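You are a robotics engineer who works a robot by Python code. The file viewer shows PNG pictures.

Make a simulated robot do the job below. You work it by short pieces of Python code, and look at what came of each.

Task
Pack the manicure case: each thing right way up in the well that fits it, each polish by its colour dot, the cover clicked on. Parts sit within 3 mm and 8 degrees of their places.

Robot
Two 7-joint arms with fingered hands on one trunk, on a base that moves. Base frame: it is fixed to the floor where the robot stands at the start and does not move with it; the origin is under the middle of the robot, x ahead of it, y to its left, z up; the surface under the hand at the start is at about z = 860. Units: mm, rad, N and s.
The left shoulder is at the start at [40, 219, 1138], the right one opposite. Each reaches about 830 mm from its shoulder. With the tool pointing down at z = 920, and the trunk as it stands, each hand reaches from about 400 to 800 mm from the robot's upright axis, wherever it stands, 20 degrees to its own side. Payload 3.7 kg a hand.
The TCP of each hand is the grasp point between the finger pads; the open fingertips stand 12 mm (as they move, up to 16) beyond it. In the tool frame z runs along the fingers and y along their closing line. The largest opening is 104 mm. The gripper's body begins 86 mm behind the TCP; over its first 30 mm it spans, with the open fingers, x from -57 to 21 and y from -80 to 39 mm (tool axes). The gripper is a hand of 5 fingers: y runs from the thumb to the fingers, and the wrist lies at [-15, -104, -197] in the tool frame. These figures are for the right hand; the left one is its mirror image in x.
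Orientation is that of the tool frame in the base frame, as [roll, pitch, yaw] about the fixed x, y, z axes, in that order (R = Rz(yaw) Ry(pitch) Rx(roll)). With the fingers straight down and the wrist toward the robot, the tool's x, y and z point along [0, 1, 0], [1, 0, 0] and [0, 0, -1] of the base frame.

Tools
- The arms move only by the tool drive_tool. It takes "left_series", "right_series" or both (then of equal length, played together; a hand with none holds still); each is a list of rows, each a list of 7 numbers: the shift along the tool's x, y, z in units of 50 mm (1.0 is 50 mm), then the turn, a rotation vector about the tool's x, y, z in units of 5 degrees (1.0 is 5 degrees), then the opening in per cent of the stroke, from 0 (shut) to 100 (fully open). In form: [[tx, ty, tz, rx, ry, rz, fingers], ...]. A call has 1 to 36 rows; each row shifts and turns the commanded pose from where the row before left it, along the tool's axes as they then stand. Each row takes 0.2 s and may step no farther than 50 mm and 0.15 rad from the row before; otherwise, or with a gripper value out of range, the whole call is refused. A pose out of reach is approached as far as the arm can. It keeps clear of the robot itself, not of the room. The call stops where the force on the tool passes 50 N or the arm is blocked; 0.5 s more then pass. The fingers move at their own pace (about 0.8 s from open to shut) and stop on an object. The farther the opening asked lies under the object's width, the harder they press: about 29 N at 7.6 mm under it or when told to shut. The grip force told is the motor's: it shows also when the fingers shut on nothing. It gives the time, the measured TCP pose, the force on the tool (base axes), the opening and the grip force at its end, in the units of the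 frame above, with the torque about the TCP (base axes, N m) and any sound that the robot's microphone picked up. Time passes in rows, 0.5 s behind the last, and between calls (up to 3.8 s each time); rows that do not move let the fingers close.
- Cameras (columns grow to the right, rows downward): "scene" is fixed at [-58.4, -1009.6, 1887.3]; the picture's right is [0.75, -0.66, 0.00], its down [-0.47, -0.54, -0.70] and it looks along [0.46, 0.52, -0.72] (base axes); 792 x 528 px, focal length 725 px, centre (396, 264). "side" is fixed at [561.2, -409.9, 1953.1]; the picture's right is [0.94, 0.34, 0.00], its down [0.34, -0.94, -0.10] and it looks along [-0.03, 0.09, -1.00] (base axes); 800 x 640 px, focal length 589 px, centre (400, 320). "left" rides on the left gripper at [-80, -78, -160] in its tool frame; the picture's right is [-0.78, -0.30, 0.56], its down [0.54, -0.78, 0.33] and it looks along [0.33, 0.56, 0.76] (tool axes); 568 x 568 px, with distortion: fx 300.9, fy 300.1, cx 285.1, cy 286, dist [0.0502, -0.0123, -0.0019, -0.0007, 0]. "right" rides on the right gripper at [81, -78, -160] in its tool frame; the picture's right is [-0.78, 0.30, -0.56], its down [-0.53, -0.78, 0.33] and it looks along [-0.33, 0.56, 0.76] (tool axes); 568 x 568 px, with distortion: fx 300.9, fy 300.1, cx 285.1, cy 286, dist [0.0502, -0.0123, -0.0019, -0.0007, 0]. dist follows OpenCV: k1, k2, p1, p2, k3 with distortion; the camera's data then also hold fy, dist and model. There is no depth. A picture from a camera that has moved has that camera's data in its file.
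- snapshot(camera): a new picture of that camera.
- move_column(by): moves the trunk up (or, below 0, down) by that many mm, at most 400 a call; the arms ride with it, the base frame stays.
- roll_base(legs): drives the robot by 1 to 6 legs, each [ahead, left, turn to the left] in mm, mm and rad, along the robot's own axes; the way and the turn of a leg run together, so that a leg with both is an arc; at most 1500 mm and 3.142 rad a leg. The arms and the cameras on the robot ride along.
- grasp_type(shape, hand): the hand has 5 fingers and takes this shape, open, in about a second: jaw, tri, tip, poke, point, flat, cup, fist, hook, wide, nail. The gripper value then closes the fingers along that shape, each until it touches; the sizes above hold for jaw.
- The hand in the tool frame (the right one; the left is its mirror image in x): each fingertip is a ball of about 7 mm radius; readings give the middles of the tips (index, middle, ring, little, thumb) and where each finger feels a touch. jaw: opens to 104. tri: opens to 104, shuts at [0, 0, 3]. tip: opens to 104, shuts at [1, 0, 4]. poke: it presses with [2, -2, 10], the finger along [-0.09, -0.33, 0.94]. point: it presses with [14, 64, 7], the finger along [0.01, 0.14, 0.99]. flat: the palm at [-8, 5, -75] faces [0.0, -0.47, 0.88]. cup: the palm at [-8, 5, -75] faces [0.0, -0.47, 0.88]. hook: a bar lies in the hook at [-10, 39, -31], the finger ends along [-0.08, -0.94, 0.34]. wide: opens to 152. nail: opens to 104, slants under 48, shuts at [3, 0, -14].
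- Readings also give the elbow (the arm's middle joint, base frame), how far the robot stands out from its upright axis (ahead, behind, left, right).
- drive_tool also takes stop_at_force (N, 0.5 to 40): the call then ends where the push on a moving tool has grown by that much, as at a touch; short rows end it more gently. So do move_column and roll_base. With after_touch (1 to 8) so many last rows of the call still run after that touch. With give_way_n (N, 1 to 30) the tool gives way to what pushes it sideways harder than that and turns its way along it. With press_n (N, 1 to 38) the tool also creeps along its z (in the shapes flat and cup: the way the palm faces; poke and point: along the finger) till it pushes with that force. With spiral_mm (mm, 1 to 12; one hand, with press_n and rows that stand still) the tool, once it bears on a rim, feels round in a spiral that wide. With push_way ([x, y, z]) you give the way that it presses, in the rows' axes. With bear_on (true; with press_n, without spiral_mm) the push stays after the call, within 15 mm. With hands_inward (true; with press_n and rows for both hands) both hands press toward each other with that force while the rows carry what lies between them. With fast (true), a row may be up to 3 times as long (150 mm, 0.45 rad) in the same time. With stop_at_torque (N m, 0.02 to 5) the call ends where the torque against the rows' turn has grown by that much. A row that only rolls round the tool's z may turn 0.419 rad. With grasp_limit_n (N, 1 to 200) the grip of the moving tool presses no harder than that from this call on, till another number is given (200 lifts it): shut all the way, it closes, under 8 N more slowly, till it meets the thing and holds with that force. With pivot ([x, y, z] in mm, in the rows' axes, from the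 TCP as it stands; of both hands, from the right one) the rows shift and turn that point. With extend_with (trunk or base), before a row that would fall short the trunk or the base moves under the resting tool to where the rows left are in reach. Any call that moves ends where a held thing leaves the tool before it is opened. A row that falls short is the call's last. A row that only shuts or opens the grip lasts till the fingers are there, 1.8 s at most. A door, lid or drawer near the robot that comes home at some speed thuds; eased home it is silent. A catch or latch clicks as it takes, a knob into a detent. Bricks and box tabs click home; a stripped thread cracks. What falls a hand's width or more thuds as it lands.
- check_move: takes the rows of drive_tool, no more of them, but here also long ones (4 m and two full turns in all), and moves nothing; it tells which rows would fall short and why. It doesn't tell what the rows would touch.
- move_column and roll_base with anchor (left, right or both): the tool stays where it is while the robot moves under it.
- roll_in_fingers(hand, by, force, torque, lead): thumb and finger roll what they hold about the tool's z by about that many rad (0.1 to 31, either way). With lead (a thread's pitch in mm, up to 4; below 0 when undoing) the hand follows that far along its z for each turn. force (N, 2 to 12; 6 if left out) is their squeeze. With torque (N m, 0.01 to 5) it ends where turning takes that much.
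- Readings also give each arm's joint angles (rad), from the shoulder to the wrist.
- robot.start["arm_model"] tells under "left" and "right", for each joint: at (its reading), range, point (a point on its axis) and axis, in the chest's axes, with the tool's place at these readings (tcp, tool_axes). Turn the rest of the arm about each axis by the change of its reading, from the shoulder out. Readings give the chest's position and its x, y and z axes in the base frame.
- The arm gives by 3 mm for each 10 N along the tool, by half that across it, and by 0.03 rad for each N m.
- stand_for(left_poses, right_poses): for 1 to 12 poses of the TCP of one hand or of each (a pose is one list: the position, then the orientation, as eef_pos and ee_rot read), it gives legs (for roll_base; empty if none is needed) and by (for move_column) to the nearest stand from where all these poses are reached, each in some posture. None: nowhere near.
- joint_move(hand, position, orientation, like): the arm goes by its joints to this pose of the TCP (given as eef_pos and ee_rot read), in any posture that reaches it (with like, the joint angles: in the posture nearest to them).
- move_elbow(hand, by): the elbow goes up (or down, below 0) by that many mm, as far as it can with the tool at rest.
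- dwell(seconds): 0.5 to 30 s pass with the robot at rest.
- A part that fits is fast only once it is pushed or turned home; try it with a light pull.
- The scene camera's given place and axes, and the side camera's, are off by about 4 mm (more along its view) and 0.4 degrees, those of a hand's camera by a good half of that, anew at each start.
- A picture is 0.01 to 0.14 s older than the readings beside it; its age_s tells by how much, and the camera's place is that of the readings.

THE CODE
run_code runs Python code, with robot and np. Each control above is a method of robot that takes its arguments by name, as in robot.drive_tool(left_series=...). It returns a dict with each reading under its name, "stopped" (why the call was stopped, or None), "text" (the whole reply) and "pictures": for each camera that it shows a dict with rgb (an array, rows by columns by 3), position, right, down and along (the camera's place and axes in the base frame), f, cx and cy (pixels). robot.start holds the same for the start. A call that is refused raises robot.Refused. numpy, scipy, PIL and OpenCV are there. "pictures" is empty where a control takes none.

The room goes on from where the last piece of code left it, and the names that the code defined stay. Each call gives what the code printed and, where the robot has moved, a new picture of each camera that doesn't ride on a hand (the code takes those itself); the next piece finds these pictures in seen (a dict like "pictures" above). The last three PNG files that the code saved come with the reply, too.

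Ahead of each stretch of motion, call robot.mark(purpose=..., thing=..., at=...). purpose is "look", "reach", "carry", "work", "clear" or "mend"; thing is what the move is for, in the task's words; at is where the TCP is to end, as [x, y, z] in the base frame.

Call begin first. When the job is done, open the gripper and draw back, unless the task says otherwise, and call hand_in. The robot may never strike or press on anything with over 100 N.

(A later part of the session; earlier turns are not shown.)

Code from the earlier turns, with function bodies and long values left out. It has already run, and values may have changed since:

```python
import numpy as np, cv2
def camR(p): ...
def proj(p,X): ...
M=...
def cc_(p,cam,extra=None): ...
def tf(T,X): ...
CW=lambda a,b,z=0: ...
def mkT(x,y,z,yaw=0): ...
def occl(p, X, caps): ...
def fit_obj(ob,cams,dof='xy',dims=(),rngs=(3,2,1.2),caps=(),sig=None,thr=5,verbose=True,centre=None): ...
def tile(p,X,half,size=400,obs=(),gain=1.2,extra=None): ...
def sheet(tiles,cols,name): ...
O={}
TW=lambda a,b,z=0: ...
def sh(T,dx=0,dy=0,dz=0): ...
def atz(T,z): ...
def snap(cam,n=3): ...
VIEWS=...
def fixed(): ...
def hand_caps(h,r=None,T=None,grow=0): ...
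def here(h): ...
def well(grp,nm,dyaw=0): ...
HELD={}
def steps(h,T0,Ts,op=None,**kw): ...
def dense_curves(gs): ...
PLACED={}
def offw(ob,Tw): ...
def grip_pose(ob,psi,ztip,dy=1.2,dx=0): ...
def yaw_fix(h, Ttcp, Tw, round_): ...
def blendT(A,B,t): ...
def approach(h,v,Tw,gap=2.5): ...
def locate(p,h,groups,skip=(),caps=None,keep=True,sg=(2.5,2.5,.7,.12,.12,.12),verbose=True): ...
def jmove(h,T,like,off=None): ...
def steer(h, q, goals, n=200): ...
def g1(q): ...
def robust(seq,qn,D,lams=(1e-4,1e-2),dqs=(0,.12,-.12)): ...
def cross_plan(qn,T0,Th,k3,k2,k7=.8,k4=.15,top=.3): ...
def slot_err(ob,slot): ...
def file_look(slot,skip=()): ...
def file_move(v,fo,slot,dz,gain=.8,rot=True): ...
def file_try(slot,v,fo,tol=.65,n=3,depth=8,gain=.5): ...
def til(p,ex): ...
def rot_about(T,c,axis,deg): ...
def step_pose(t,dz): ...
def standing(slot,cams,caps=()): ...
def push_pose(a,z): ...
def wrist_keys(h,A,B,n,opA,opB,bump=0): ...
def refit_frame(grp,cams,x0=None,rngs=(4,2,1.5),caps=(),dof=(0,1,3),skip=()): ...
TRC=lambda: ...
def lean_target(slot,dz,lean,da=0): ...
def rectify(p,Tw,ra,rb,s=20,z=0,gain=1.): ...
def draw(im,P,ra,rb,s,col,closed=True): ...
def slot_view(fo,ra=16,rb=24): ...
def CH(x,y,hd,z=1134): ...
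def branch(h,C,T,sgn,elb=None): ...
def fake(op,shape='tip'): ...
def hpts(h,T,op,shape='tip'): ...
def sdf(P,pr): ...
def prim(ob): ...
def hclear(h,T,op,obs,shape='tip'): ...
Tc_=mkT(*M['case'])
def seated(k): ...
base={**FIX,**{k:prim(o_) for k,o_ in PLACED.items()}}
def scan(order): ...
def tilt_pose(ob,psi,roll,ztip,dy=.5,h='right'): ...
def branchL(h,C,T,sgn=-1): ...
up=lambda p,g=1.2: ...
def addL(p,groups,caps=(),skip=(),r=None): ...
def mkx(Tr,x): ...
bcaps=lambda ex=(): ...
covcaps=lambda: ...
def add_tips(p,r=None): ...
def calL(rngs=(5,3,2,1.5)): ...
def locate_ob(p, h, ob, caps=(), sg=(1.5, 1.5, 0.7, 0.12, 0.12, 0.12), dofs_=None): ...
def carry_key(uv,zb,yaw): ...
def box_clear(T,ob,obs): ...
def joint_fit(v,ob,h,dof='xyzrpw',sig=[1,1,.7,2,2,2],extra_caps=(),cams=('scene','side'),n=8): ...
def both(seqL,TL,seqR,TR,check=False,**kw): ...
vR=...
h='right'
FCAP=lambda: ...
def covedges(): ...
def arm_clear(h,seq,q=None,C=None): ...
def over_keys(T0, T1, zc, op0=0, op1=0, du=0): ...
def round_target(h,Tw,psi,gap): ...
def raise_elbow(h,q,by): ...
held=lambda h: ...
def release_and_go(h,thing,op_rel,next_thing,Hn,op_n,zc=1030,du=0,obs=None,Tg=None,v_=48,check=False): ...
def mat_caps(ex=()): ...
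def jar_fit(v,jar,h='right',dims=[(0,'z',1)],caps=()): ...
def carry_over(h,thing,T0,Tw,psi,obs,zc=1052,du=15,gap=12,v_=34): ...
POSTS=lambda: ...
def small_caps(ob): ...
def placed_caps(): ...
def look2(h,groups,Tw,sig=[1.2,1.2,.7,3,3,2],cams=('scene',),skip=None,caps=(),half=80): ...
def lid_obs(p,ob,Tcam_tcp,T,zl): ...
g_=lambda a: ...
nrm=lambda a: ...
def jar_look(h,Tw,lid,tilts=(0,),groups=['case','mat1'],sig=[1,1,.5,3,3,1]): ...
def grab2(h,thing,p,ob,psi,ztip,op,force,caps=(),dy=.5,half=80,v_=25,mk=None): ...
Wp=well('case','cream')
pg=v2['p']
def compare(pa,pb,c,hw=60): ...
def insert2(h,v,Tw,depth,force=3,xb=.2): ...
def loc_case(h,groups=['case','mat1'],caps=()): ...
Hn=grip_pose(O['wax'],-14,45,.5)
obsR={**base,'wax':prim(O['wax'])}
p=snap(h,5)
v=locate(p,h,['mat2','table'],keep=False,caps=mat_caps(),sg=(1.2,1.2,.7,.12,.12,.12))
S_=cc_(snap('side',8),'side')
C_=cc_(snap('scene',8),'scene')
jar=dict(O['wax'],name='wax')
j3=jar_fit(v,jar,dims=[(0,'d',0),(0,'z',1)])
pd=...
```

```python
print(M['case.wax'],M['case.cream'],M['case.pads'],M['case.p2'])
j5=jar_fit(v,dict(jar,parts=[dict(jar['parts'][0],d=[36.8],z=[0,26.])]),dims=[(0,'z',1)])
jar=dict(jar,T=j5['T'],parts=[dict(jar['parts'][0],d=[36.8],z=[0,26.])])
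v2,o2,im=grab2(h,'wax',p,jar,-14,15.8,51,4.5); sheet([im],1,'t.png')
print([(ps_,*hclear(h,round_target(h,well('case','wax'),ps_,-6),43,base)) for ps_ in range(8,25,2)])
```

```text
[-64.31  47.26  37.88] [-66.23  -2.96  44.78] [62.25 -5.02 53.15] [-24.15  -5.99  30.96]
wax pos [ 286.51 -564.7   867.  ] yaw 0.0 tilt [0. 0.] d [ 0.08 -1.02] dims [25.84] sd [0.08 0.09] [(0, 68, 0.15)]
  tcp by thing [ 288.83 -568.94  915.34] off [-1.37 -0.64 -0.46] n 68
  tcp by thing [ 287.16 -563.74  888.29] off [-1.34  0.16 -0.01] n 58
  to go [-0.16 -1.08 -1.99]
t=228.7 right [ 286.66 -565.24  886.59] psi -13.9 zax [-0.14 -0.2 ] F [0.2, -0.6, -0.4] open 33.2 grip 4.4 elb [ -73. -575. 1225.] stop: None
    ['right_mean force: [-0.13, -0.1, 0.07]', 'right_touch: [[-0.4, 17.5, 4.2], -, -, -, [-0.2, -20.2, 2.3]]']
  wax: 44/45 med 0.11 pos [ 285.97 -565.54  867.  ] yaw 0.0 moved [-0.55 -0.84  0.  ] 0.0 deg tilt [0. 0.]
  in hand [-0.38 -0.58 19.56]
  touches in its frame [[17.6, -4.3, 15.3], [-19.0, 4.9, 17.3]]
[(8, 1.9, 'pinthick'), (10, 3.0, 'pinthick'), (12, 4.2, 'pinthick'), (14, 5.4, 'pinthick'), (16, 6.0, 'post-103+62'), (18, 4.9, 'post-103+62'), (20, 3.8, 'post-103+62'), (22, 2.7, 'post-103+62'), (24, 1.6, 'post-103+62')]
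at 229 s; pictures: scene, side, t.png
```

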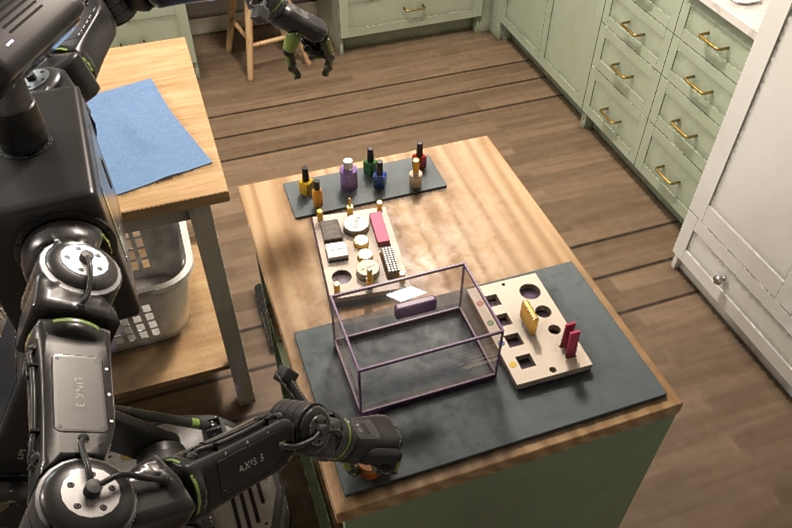

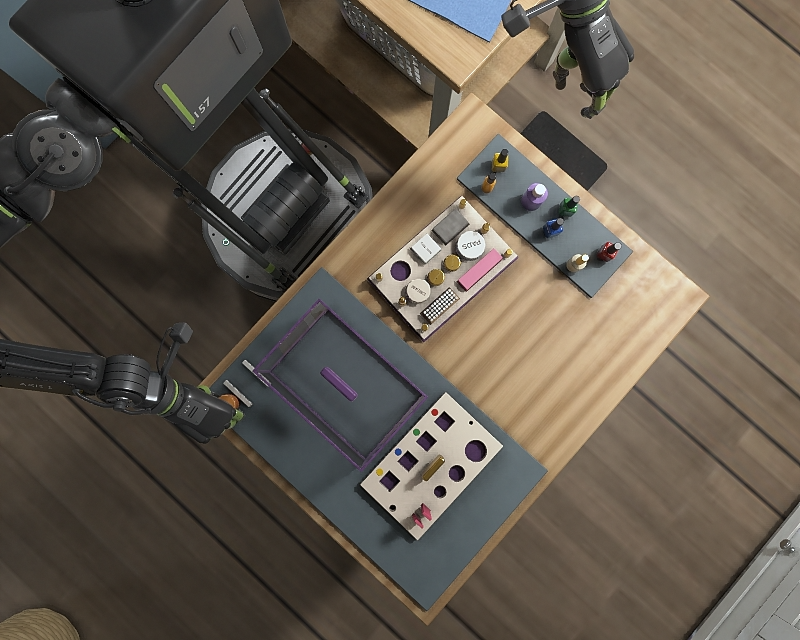

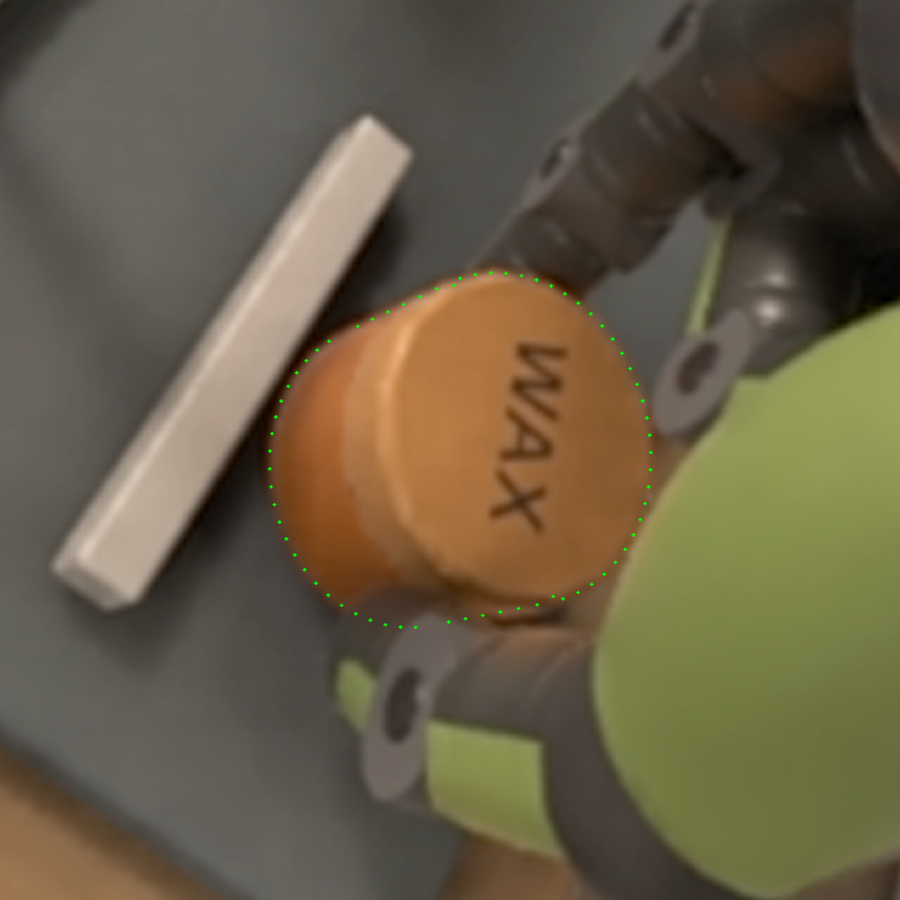

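```python
Wp=well('case','wax'); pg=v2['p']
im=carry_over(h,'wax',v2['tcp'],Wp,15,base,du=22,zc=1042)
if im is not None:
    v=loc_case(h); sheet(compare(pg,v['p'],proj(v['pc'],tf(v['tcp'],[0,0,5]))),3,'t2.png'); sheet([im],1,'t.png')
```

```text
22 rows; elbow z [1226 1232 1239 1244 1245 1239 1228 1216 1203 1192 1182 1174 1168 1163 1160 1157 1149 1134 1117 1101 1092 1088] err 0.0 margin [1.64 0.75 1.04 0.21 1.5  0.58 2.17] end elbow [ 233.51 -507.34 1088.91]
  arm: forearm 61 upper 78 end 61 78 elbow z [1226, 1232, 1239, 1244, 1245, 1239, 1228, 1216, 1203, 1192, 1182, 1174, 1168, 1163, 1160, 1157, 1149, 1134, 1117, 1101, 1092, 1088] err 0.0 margin 0.21
(30.1, 'cover') (8.9, 'post-103+62') (10.1, 'cream')
t=233.6 right [ 498.06 -223.04  909.46] psi 14.7 zax [-0.12  0.09] F [-0.2, -0.4, 0.0] open 32.5 grip 4.1 elb [ 237. -513. 1092.] stop: None
    ['right_touch: [[0.7, 17.6, 3.5], -, -, -, [0.8, -19.0, 3.1]]']
    rows 22 err [ 1.3   1.64 -1.43] [ 0.09  0.12 -0.32]
  located: 78/86 pts, med 0.09 px; tcp [ 497.78 -221.58  910.24] d [-1.03  0.48  0.12  0.04 -0.02 -0.04]
  wax: 38/44 med 0.13 pos [ 497.01 -221.44  890.68] yaw 28.6 moved [-0.25  0.62 -0.  ] -0.0 deg tilt [ 0.14 -0.35]
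  off the well (a,b,z) [ 3.64  1.16 11.35] yaw -33.0 tilt [-0.24 -0.29]
[ 0.28 -0.66 19.57] [-0.38 -0.58 19.56]
  located: 156/180 pts, med 0.14 px; tcp [ 497.96 -221.43  909.91] d [-0.85  0.64 -0.21  0.06 -0.08 -0.16]
at 234 s; pictures: scene, side, t2.png, t.png
```

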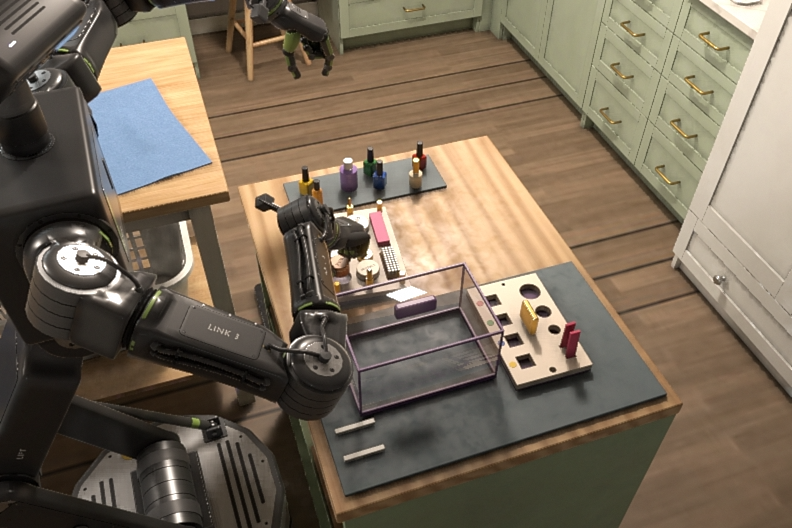

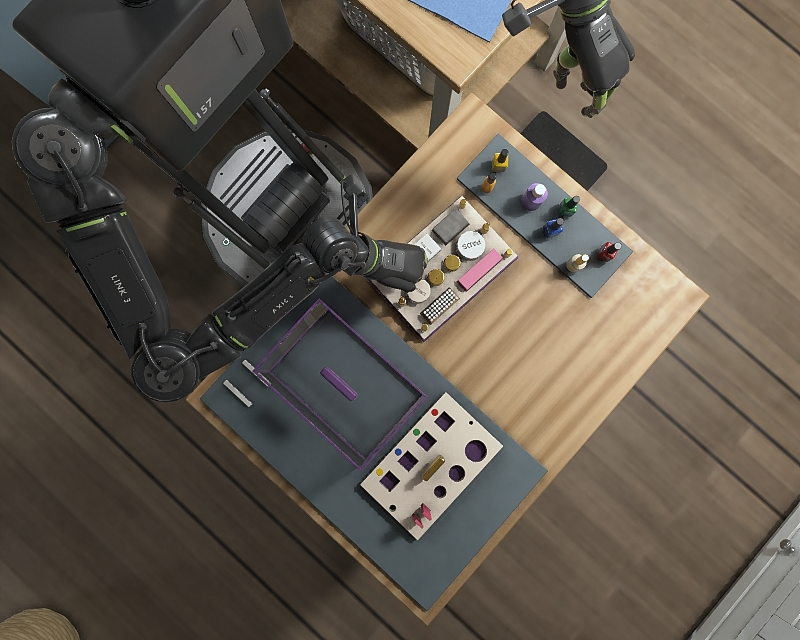

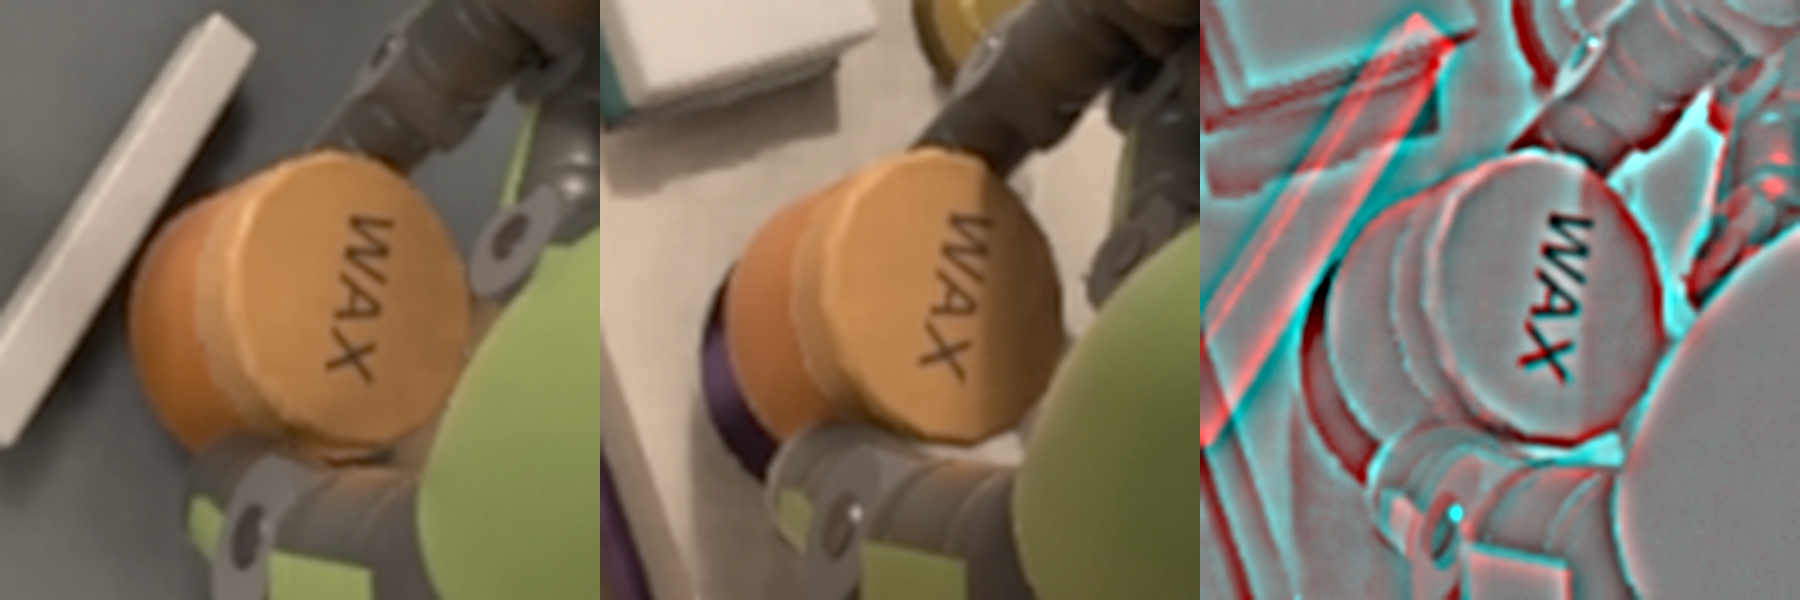

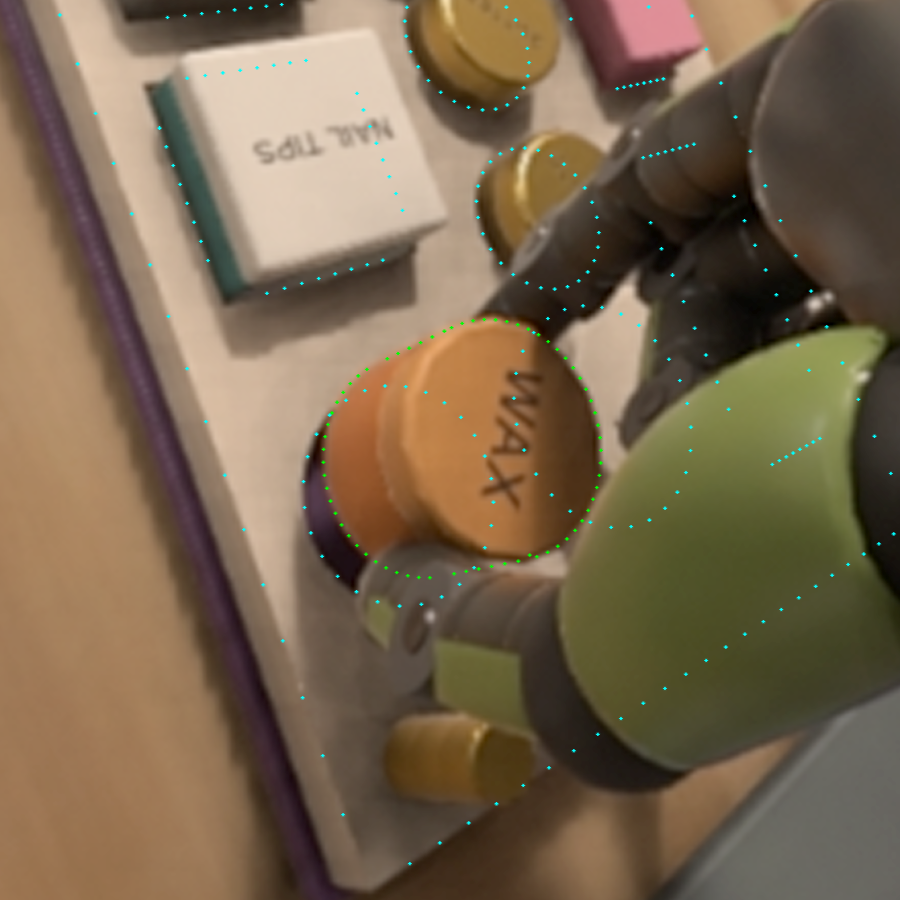

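```python
def approach2(h,v,Tw,gap=3.,gain=.78):
    rd=HELD[h]['ob']['parts'][0]['k']=='cyl'; T=yaw_fix(h,v['tcp'],sh(Tw,dz=gap),rd); T0=v['tcp']; T[:2,3]=T0[:2,3]+gain*(T[:2,3]-T0[:2,3])
    return steps(h,T0,[atz(blendT(T0,T,.7),(T0[2,3]+T[2,3])/2),T])
HELD[h]['G'][:3,3]=[0.2,-0.66,19.57]
r=approach2(h,v,Wp)
v=loc_case(h); offw(dict(T=v['tcp']@HELD[h]['G']),Wp)
r,d=insert2(h,v,Wp,5.8)
v=loc_case(h); offw(dict(T=v['tcp']@HELD[h]['G']),Wp)
sheet(compare(pg,v['p'],proj(v['pc'],tf(v['tcp'],[0,0,5]))),3,'t.png')
```

```text
t=235.0 right [ 497.46 -224.93  902.71] psi 14.7 zax [-0.12  0.09] F [-0.4, 0.0, -1.0] open 32.1 grip 4.5 elb [ 229. -508. 1088.] stop: None
    ['right_touch: [[0.7, 16.5, 4.3], -, -, -, [-0.1, -18.5, 2.9]]']
  located: 148/177 pts, med 0.13 px; tcp [ 496.94 -224.88  902.65] d [-0.1   0.85  0.2   0.06 -0.04 -0.11]
  off the well (a,b,z) [0.31 0.25 3.75] yaw -33.2 tilt [-0.35 -0.21]
t=236.4 right [ 496.74 -224.48  895.55] psi 14.7 zax [-0.01  0.12] F [0.2, -1.3, 2.1] open 32.0 grip 4.4 elb [ 232. -506. 1081.] stop: None
    ['right_touch: [[0.7, 17.4, 3.9], -, -, -, [-0.4, -19.0, 3.9]]']
   depth 3.4 of 5.8
  located: 149/165 pts, med 0.11 px; tcp [ 497.85 -224.14  894.33] d [-0.35  1.31  0.85  0.05 -0.15 -0.08]
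  off the well (a,b,z) [ 1.39 -0.23 -4.57] yaw -33.2 tilt [-0.33 -0.15]
at 236 s; pictures: scene, side, t.png
```

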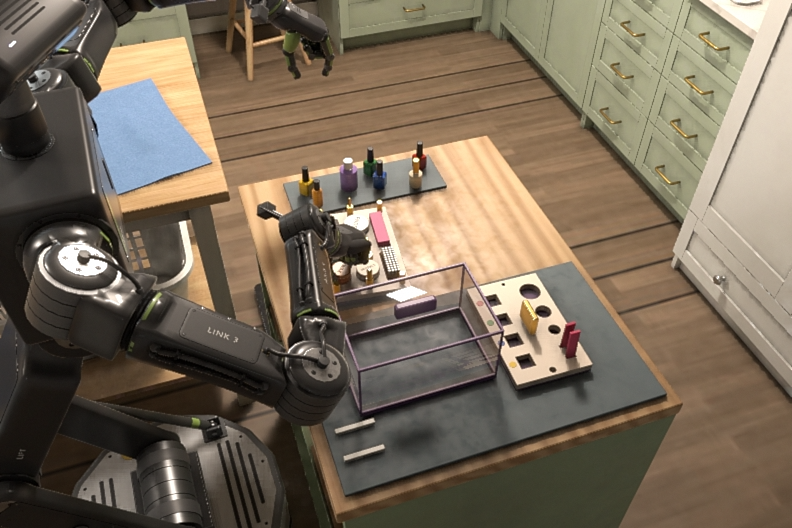

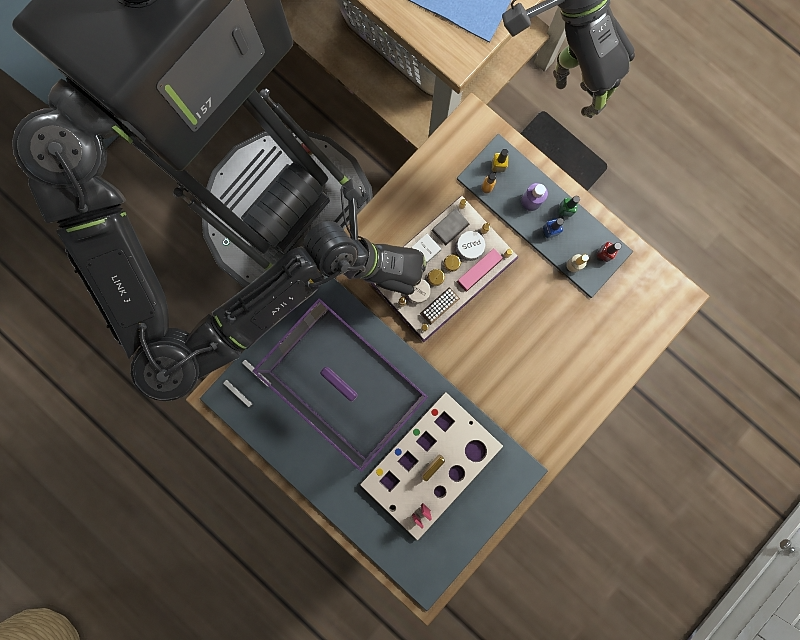

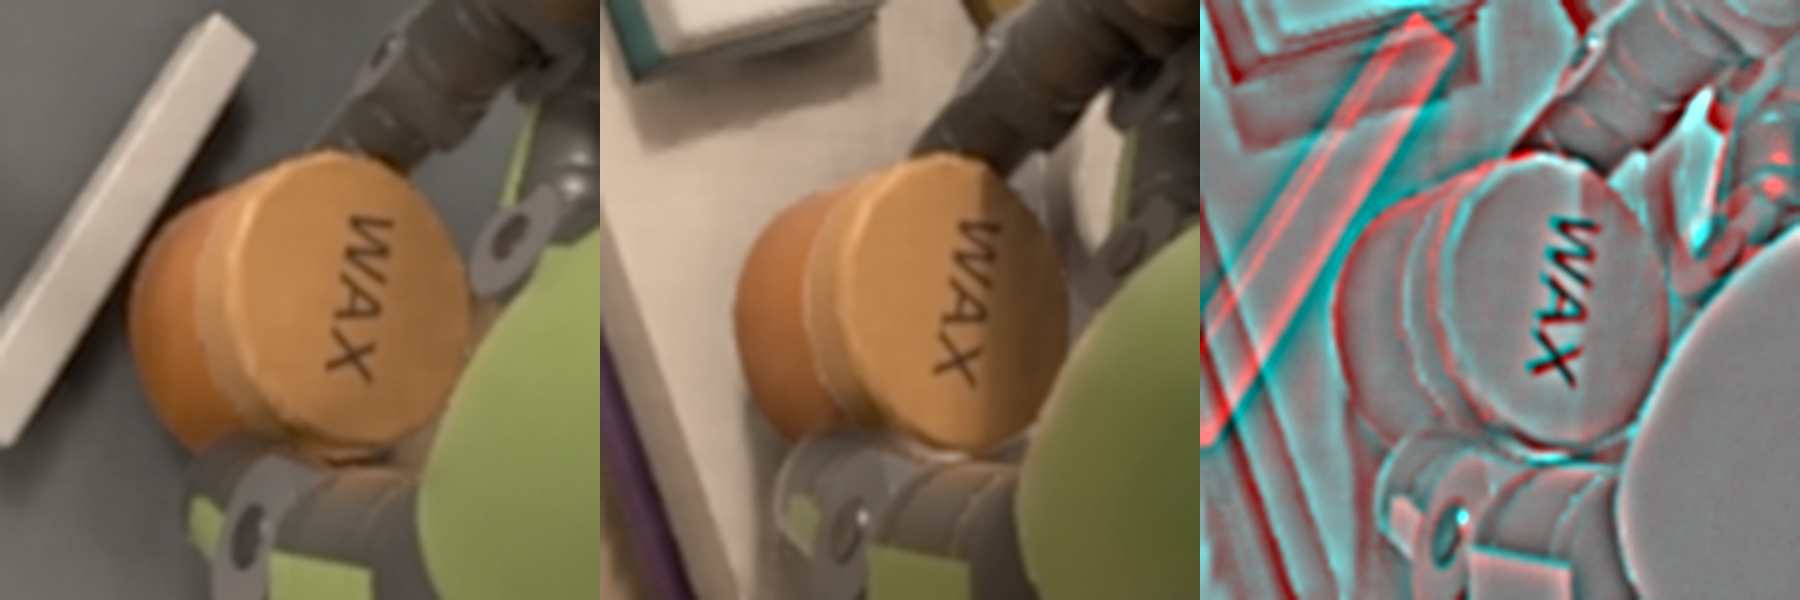

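```python
v,o,ims=jar_look(h,Wp,18.3,(-9,-6,-3,0)); sheet(ims,2,'t.png')
```

```text
located: 148/166 pts, med 0.11 px; tcp [ 497.85 -224.15  894.34] d [-0.35  1.3   0.86  0.05 -0.15 -0.08]
  start -9: 53/80 bottom x 2.0 y 1.0 z -3.8 tilt x -5.5 y -1.9 G [ 1.36 -0.76 18.82]
  start -6: 48/80 bottom x 1.6 y 1.0 z -3.9 tilt x -4.6 y -1.7 G [ 0.92 -0.79 18.88]
  start -3: 53/80 bottom x 1.1 y 0.9 z -3.9 tilt x -3.6 y -1.5 G [ 0.45 -0.83 18.94]
  start +0: 54/81 bottom x 0.9 y 0.9 z -4.0 tilt x -3.2 y -1.4 G [ 0.26 -0.87 18.96]
at 236 s; pictures: t.png
```

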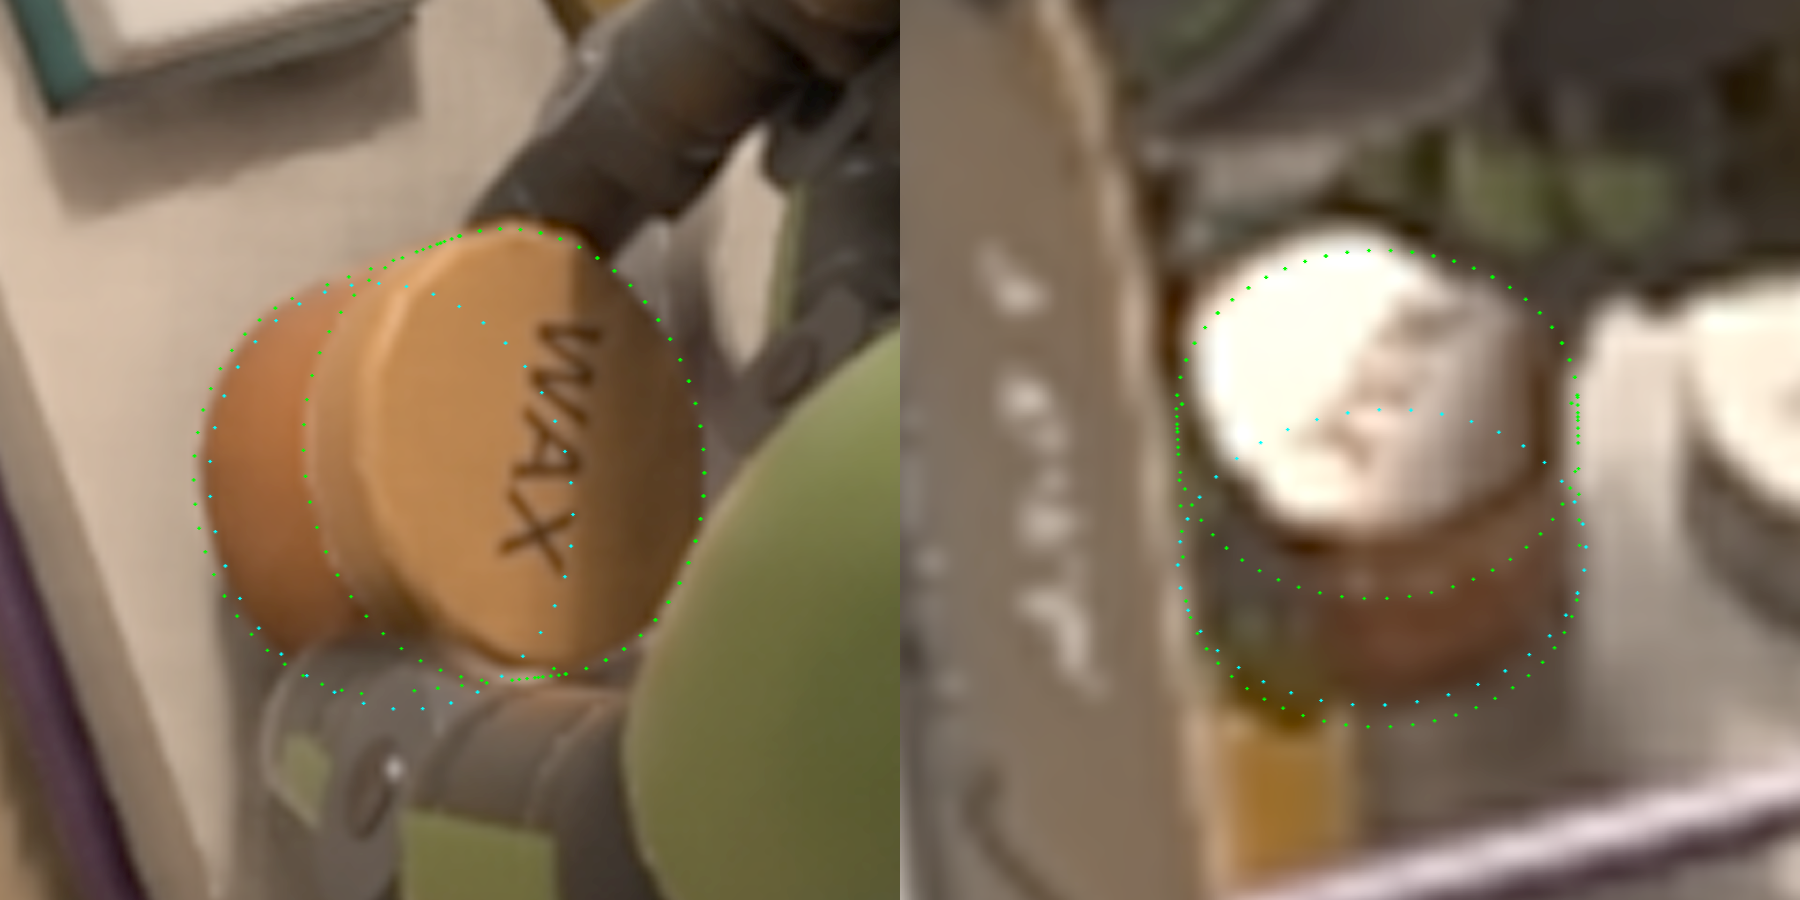

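```python
T=v['tcp']; piv=tf(T,[0,-.7,3.8]); hc=hand_caps(h,T=T,grow=1); ob=HELD[h]['ob']; yh=T[:3,1]; xh=np.cross(yh,[0,0,-1.])
def two(ob,lid):
    pa=ob['parts'][0]; return dict(ob,parts=[pa,dict(pa,z=[lid,pa['z'][1]])])
ims=[]
def rep(o,Tw,T):
    yh=T[:3,1]; xh=np.cross(yh,[0,0,-1.]); yh=np.cross([0,0,-1.],xh); d=o['T'][:3,3]-Tw[:3,3]
    print('   bottom x %.1f y %.1f z %.1f tilt x %.1f y %.1f'%(d@xh,d@yh,d[2],np.degrees(o['T'][:3,2]@xh),np.degrees(o['T'][:3,2]@yh)),'G',(np.linalg.inv(T)@o['T'])[:3,3])
for a_,dz in ((4,0),(8,1),(12,1)):
    o=dict(ob,T=sh(rot_about(T@HELD[h]['G'],piv,yh,a_),dz=dz))
    o=fit_obj(o,[v['pc']],'xyzrp',caps=hc,sig=[1,1,1.5,3,3,1],centre=piv,rngs=(3,2,1.2)); rep(o,Wp,T)
    ims.append(tile(v['pc'],o['T'][:3,3]+[0,0,14],45,600,[o],gain=1.6,extra=dense_curves(['case'])['case.wax'][0]))
sheet(ims,3,'t.png')
```

```text
wax pos [ 497.55 -224.38  874.41] yaw 28.4 tilt [ 1.58 -4.27] d [ 0.82 -1.37 -0.42  0.04  0.6 ] dims [] sd [0.33 0.2  0.49 1.14 1.89] [(0, 41, 0.17)]
   bottom x 0.5 y 1.4 z -4.9 tilt x -4.5 y 0.4 G [-0.19 -0.36 19.93]
wax pos [ 496.96 -224.05  874.85] yaw 28.3 tilt [ 3.65 -5.84] d [ 0.78 -1.51 -1.05 -2.26  1.69] dims [] sd [0.3  0.16 0.53 1.08 1.8 ] [(0, 41, 0.13)]
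   bottom x 0.9 y 0.9 z -4.5 tilt x -6.6 y 2.1 G [ 0.29 -0.85 19.49]
wax pos [ 496.58 -223.89  875.05] yaw 28.2 tilt [ 5.05 -6.6 ] d [ 0.77 -1.62 -0.9  -5.37  2.12] dims [] sd [0.32 0.15 0.58 1.08 1.82] [(0, 40, 0.16)]
   bottom x 1.2 y 0.6 z -4.3 tilt x -7.7 y 3.2 G [ 0.53 -1.18 19.29]
at 236 s; pictures: t.png
```

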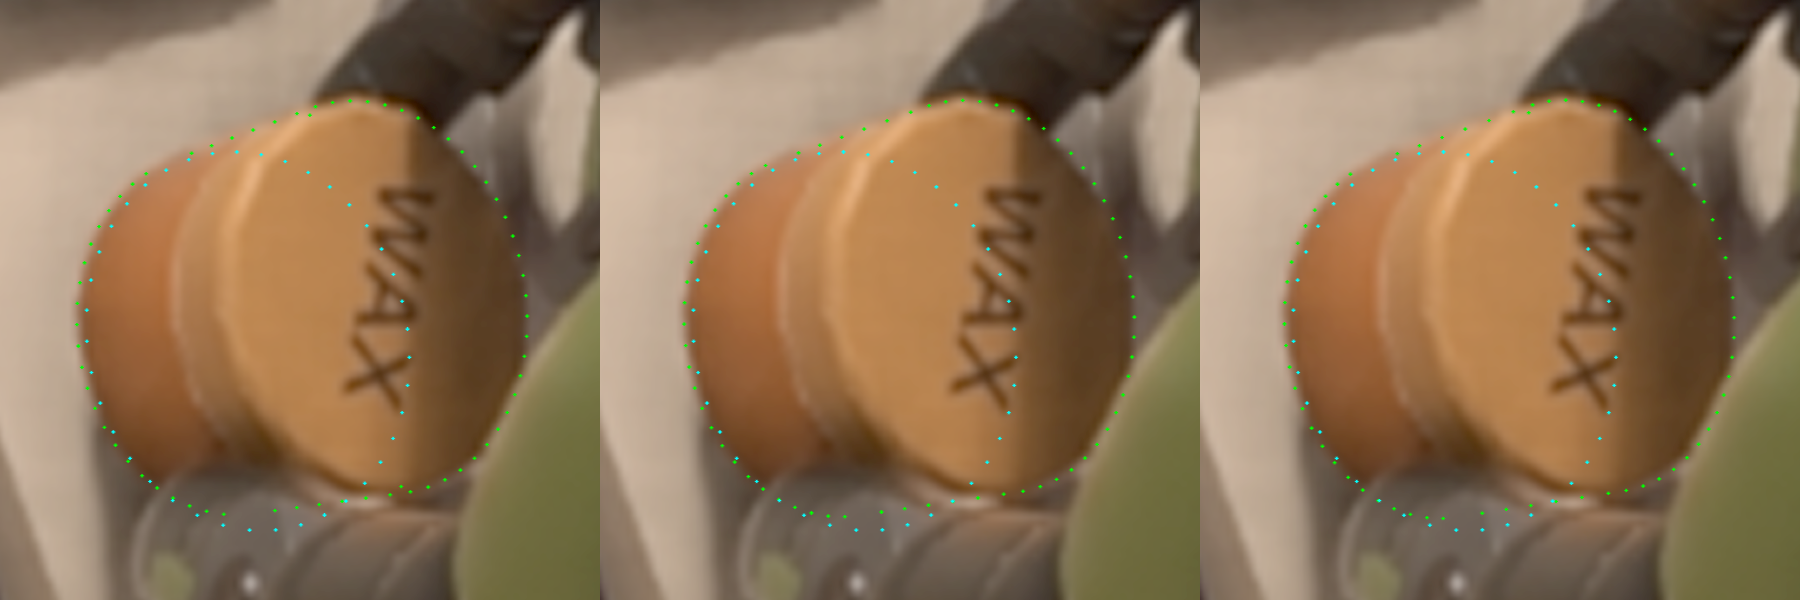

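```python
T0=v['tcp']
Ta=sh(T0,*(xh*-.3+yh*-.6+[0,0,1.2])); Tb=sh(rot_about(T0,piv,yh,-4.),*(xh*-.2+yh*-.8+[0,0,1.0]))
robot.mark(purpose='mend',thing='wax',at=list(map(float,sh(Tb,dz=-2.8)[:3,3])))
r=steps(h,T0,[Ta,Tb,Tb,sh(Tb,dz=-1.4),sh(Tb,dz=-2.8)])
HELD[h]['G']=np.linalg.inv(T0)@rot_about(T0@HELD[h]['G'],piv,yh,5)
v,o,ims=jar_look(h,Wp,18.3,(-4,0,4)); sheet([tile(v['pc'],o['T'][:3,3]+[0,0,14],45,900,[],gain=1.6,extra=dense_curves(['case'])['case.wax'][0]),ims[0]],2,'t.png')
```

```text
t=237.6 right [ 495.55 -223.25  892.54] psi 14.9 zax [ 0.98 -3.83] F [2.1, 0.4, -0.6] open 32.1 grip 4.7 elb [ 237. -501. 1081.] stop: None
    ['right_touch: [[-0.4, 17.7, 4.2], -, -, -, [0.4, -18.4, 2.6]]']
  located: 131/150 pts, med 0.12 px; tcp [ 495.69 -224.04  892.58] d [-0.6   0.78  0.08  0.02 -0.01 -0.14]
  start -4: 58/82 bottom x 1.2 y 0.0 z -5.2 tilt x 2.3 y -2.6 G [ 1.16  0.29 18.41]
  start +0: 50/80 bottom x 0.4 y -0.0 z -5.3 tilt x 3.9 y -2.2 G [ 0.45  0.22 18.57]
  start +4: 46/80 bottom x 0.0 y -0.1 z -5.4 tilt x 4.8 y -2.0 G [ 0.02  0.21 18.71]
at 238 s; pictures: scene, side, t.png
```

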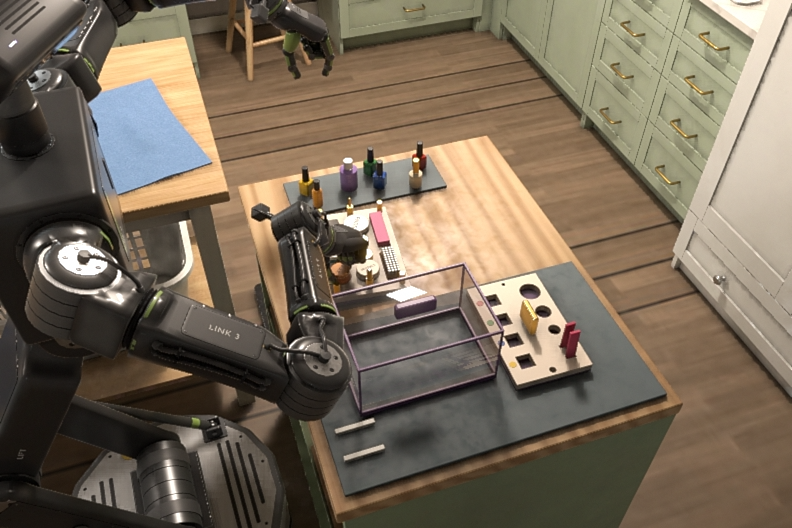

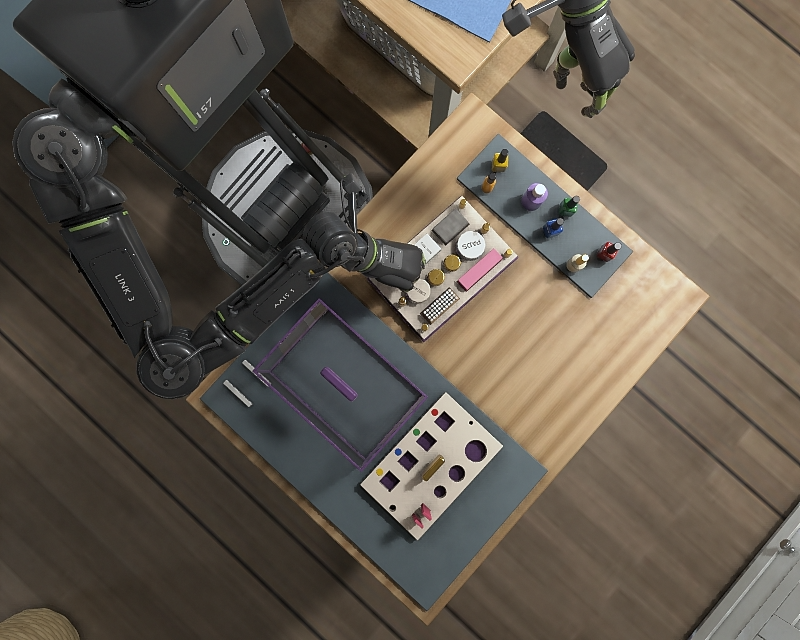

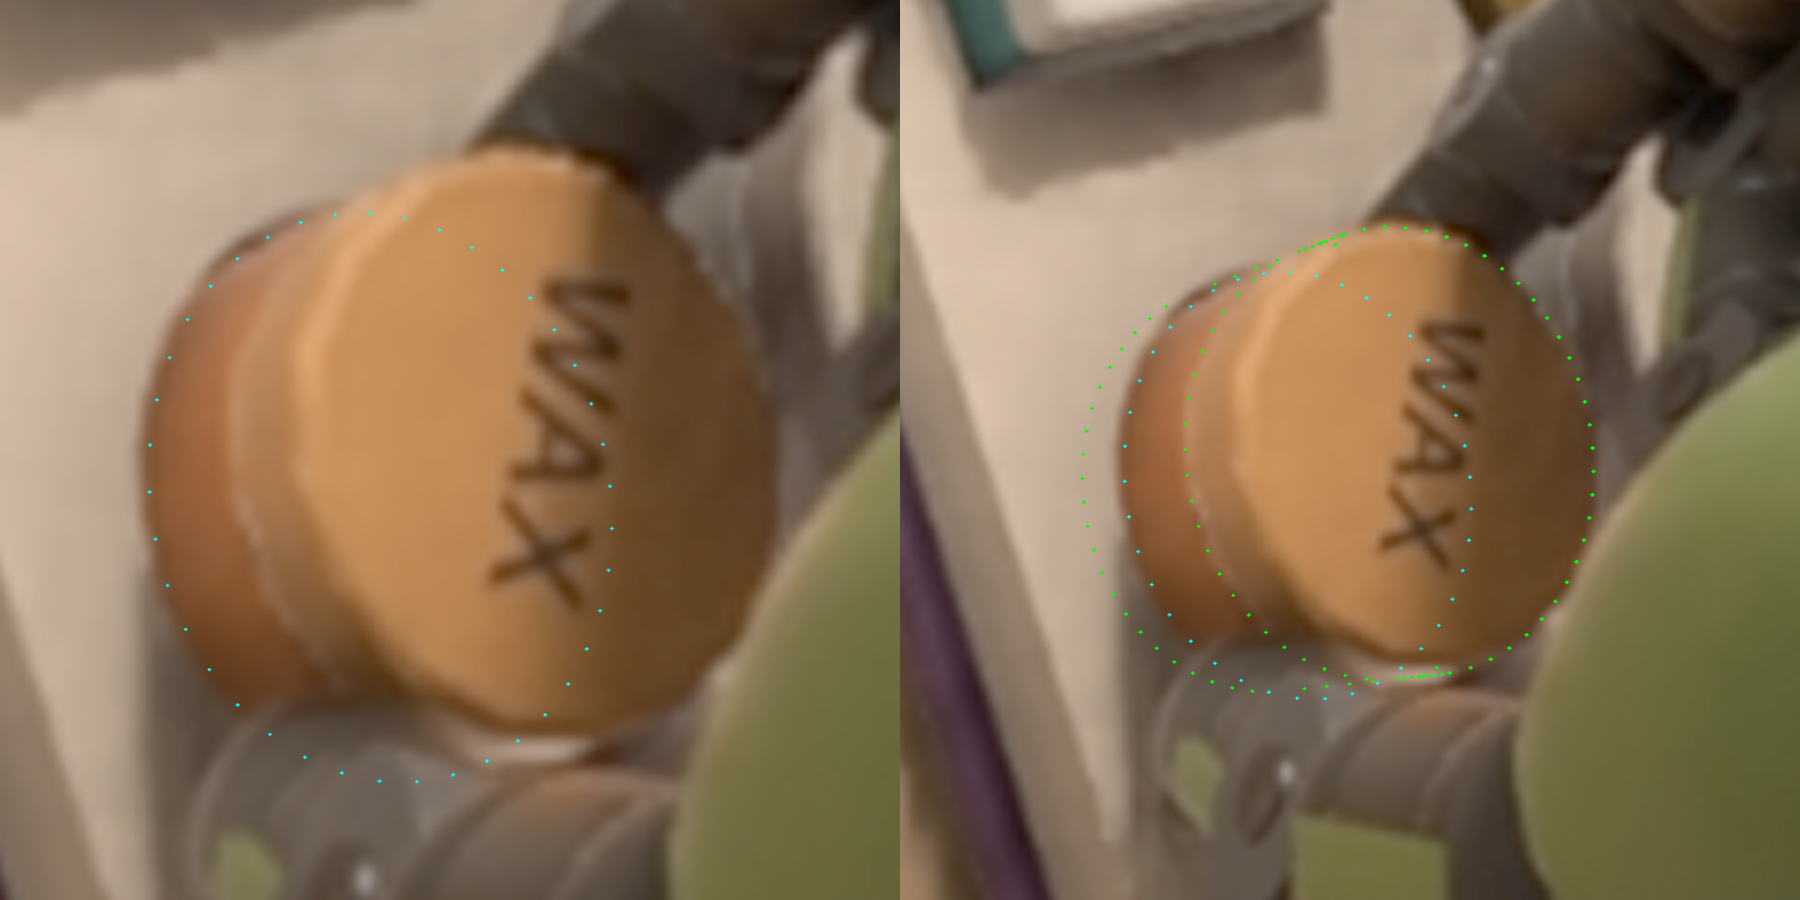

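```python
vW=v
HV=[w for w in VIEWS if w['cam']=='right' and 'pc' in w and 'case' in w['g']]
Sc,Cc=fixed(); ims=[]
def visible(w,X):
    q=proj(w['pc'],X); c=(X-w['pc']['position'])@camR(w['pc']).T
    return c[2]>60 and 20<q[0]<548 and 20<q[1]<548 and np.linalg.norm(c)<330 and not occl(w['pc'],X[None],hand_caps('right',r=w['r'],T=w['tcp'],grow=6))[0]
PIN={}
for nm,a,dp in (('thin',103.6,5.),('thick',-102.3,10.)):
    ws=[w for w in HV if visible(w,CW(a,0,40))]; print(nm,len(ws)); ws=ws[-5:]
    o=dict(name=nm,T=mkT(*CW(a,0,0),M['case'][3]),parts=[dict(k='cyl',d=[11. if nm=='thin' else 14.],z=[0,26.8],r=[.5],inner=0,rb=0,n=20),dict(k='cyl',d=[dp],z=[26.8,47.],r=[1.],inner=0,rb=0,bot=0,n=16)])
    cs=[w['pc'] for w in ws]+[Sc,Cc]
    o=fit_obj(o,cs,'xy',dims=[(0,'d',0),(1,'d',0),(1,'z',1),(0,'z',1)],rngs=(3,2,1.2),thr=8); PIN[nm]=o; print('  case coords',tf(np.linalg.inv(Tc_),o['T'][:3,3]))
    ims+=[tile(c_,CW(a,0,28),36 if 'dist' in c_ else 16,380,[o],gain=1.3) for c_ in (cs[-6:-2]+[Cc])]+[np.zeros((380,380,3),np.uint8)]*(5-len(cs[-6:-2]+[Cc]))
sheet(ims,5,'t.png')
Tt=mkT(*M['tray']); S_=cc_(snap('side',10),'side'); C_=cc_(snap('scene',10),'scene')
hd=dict(name='handle',T=Tt.copy(),parts=[dict(k='box',d=[54.,10.],z=[0,41.],r=[2.],inner=0)])
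hd=fit_obj(hd,[S_,C_,vR['pc']],'xy',dims=[(0,'d',0),(0,'d',1),(0,'z',1)],rngs=(4,3,2,1.2),thr=8); print(tf(np.linalg.inv(Tt),hd['T'][:3,3]))
sheet([tile(c_,TW(0,0,20),40 if 'dist' in c_ else 26,600,[hd]) for c_ in (S_,C_,vR['pc'])],3,'t2.png')
print({k:M[k] for k in M if k.startswith('tray.')})
```

```text
thin 12
thin pos [617.73 -99.84 879.33] yaw 61.6 tilt [0. 0.] d [0.03 0.09] dims [13.61  5.87 45.47 25.8 ] sd [0.09 0.04] [(0, 49, 0.16), (1, 48, 0.18), (2, 48, 0.32), (3, 47, 0.21), (4, 49, 0.18), (5, 46, 0.11), (6, 50, 0.31)]
  case coords [103.7    0.01   0.  ]
thick 6
thick pos [ 519.43 -281.35  879.33] yaw 61.6 tilt [0. 0.] d [-0.39 -0.27] dims [13.67 11.09 45.97 25.54] sd [0.03 0.06] [(0, 43, 0.31), (1, 44, 0.3), (2, 26, 0.2), (3, 31, 0.23), (4, 32, 0.18), (5, 49, 0.25), (6, 49, 0.37)]
  case coords [-102.72    0.21    0.  ]
handle pos [ 670.52 -538.86  885.76] yaw 66.7 tilt [0. 0.] d [ 1.43 -0.46] dims [48.92 10.43 41.32] sd [0.15 0.09] [(0, 46, 0.17), (1, 48, 0.24), (2, 48, 0.15)]
[ 0.14 -1.49  0.  ]
{'tray.out': array([225.3, 140.7]), 'tray.red': array([72.29, 36.15, 26.83, 27.29]), 'tray.green': array([24.02, 36.06, 26.87, 27.27]), 'tray.blue': array([-24.21,  36.03,  27.25,  27.26]), 'tray.yellow': array([-72.36,  35.97,  27.2 ,  27.29]), 'tray.rem': array([ 71.88, -40.2 ,  39.42]), 'tray.top': array([ 19.9 , -42.19,  29.28]), 'tray.oil': array([-24.26, -42.19,  22.29]), 'tray.dr': array([71.77, 59.98, 12.71]), 'tray.dg': array([23.85, 59.83, 13.02]), 'tray.db': array([-24.01,  60.16,  11.64]), 'tray.dy': array([-72.15,  59.99,  11.78]), 'tray.h1': array([103.26,   0.12,   6.6 ]), 'tray.h2': array([-102.46,   -0.25,   12.12]), 'tray.s1': array([-62.06, -42.29,   5.59,  19.42]), 'tray.s2': array([-86.35, -42.27,   6.32,  19.5 ])}
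at 238 s; pictures: t.png, t2.png
```

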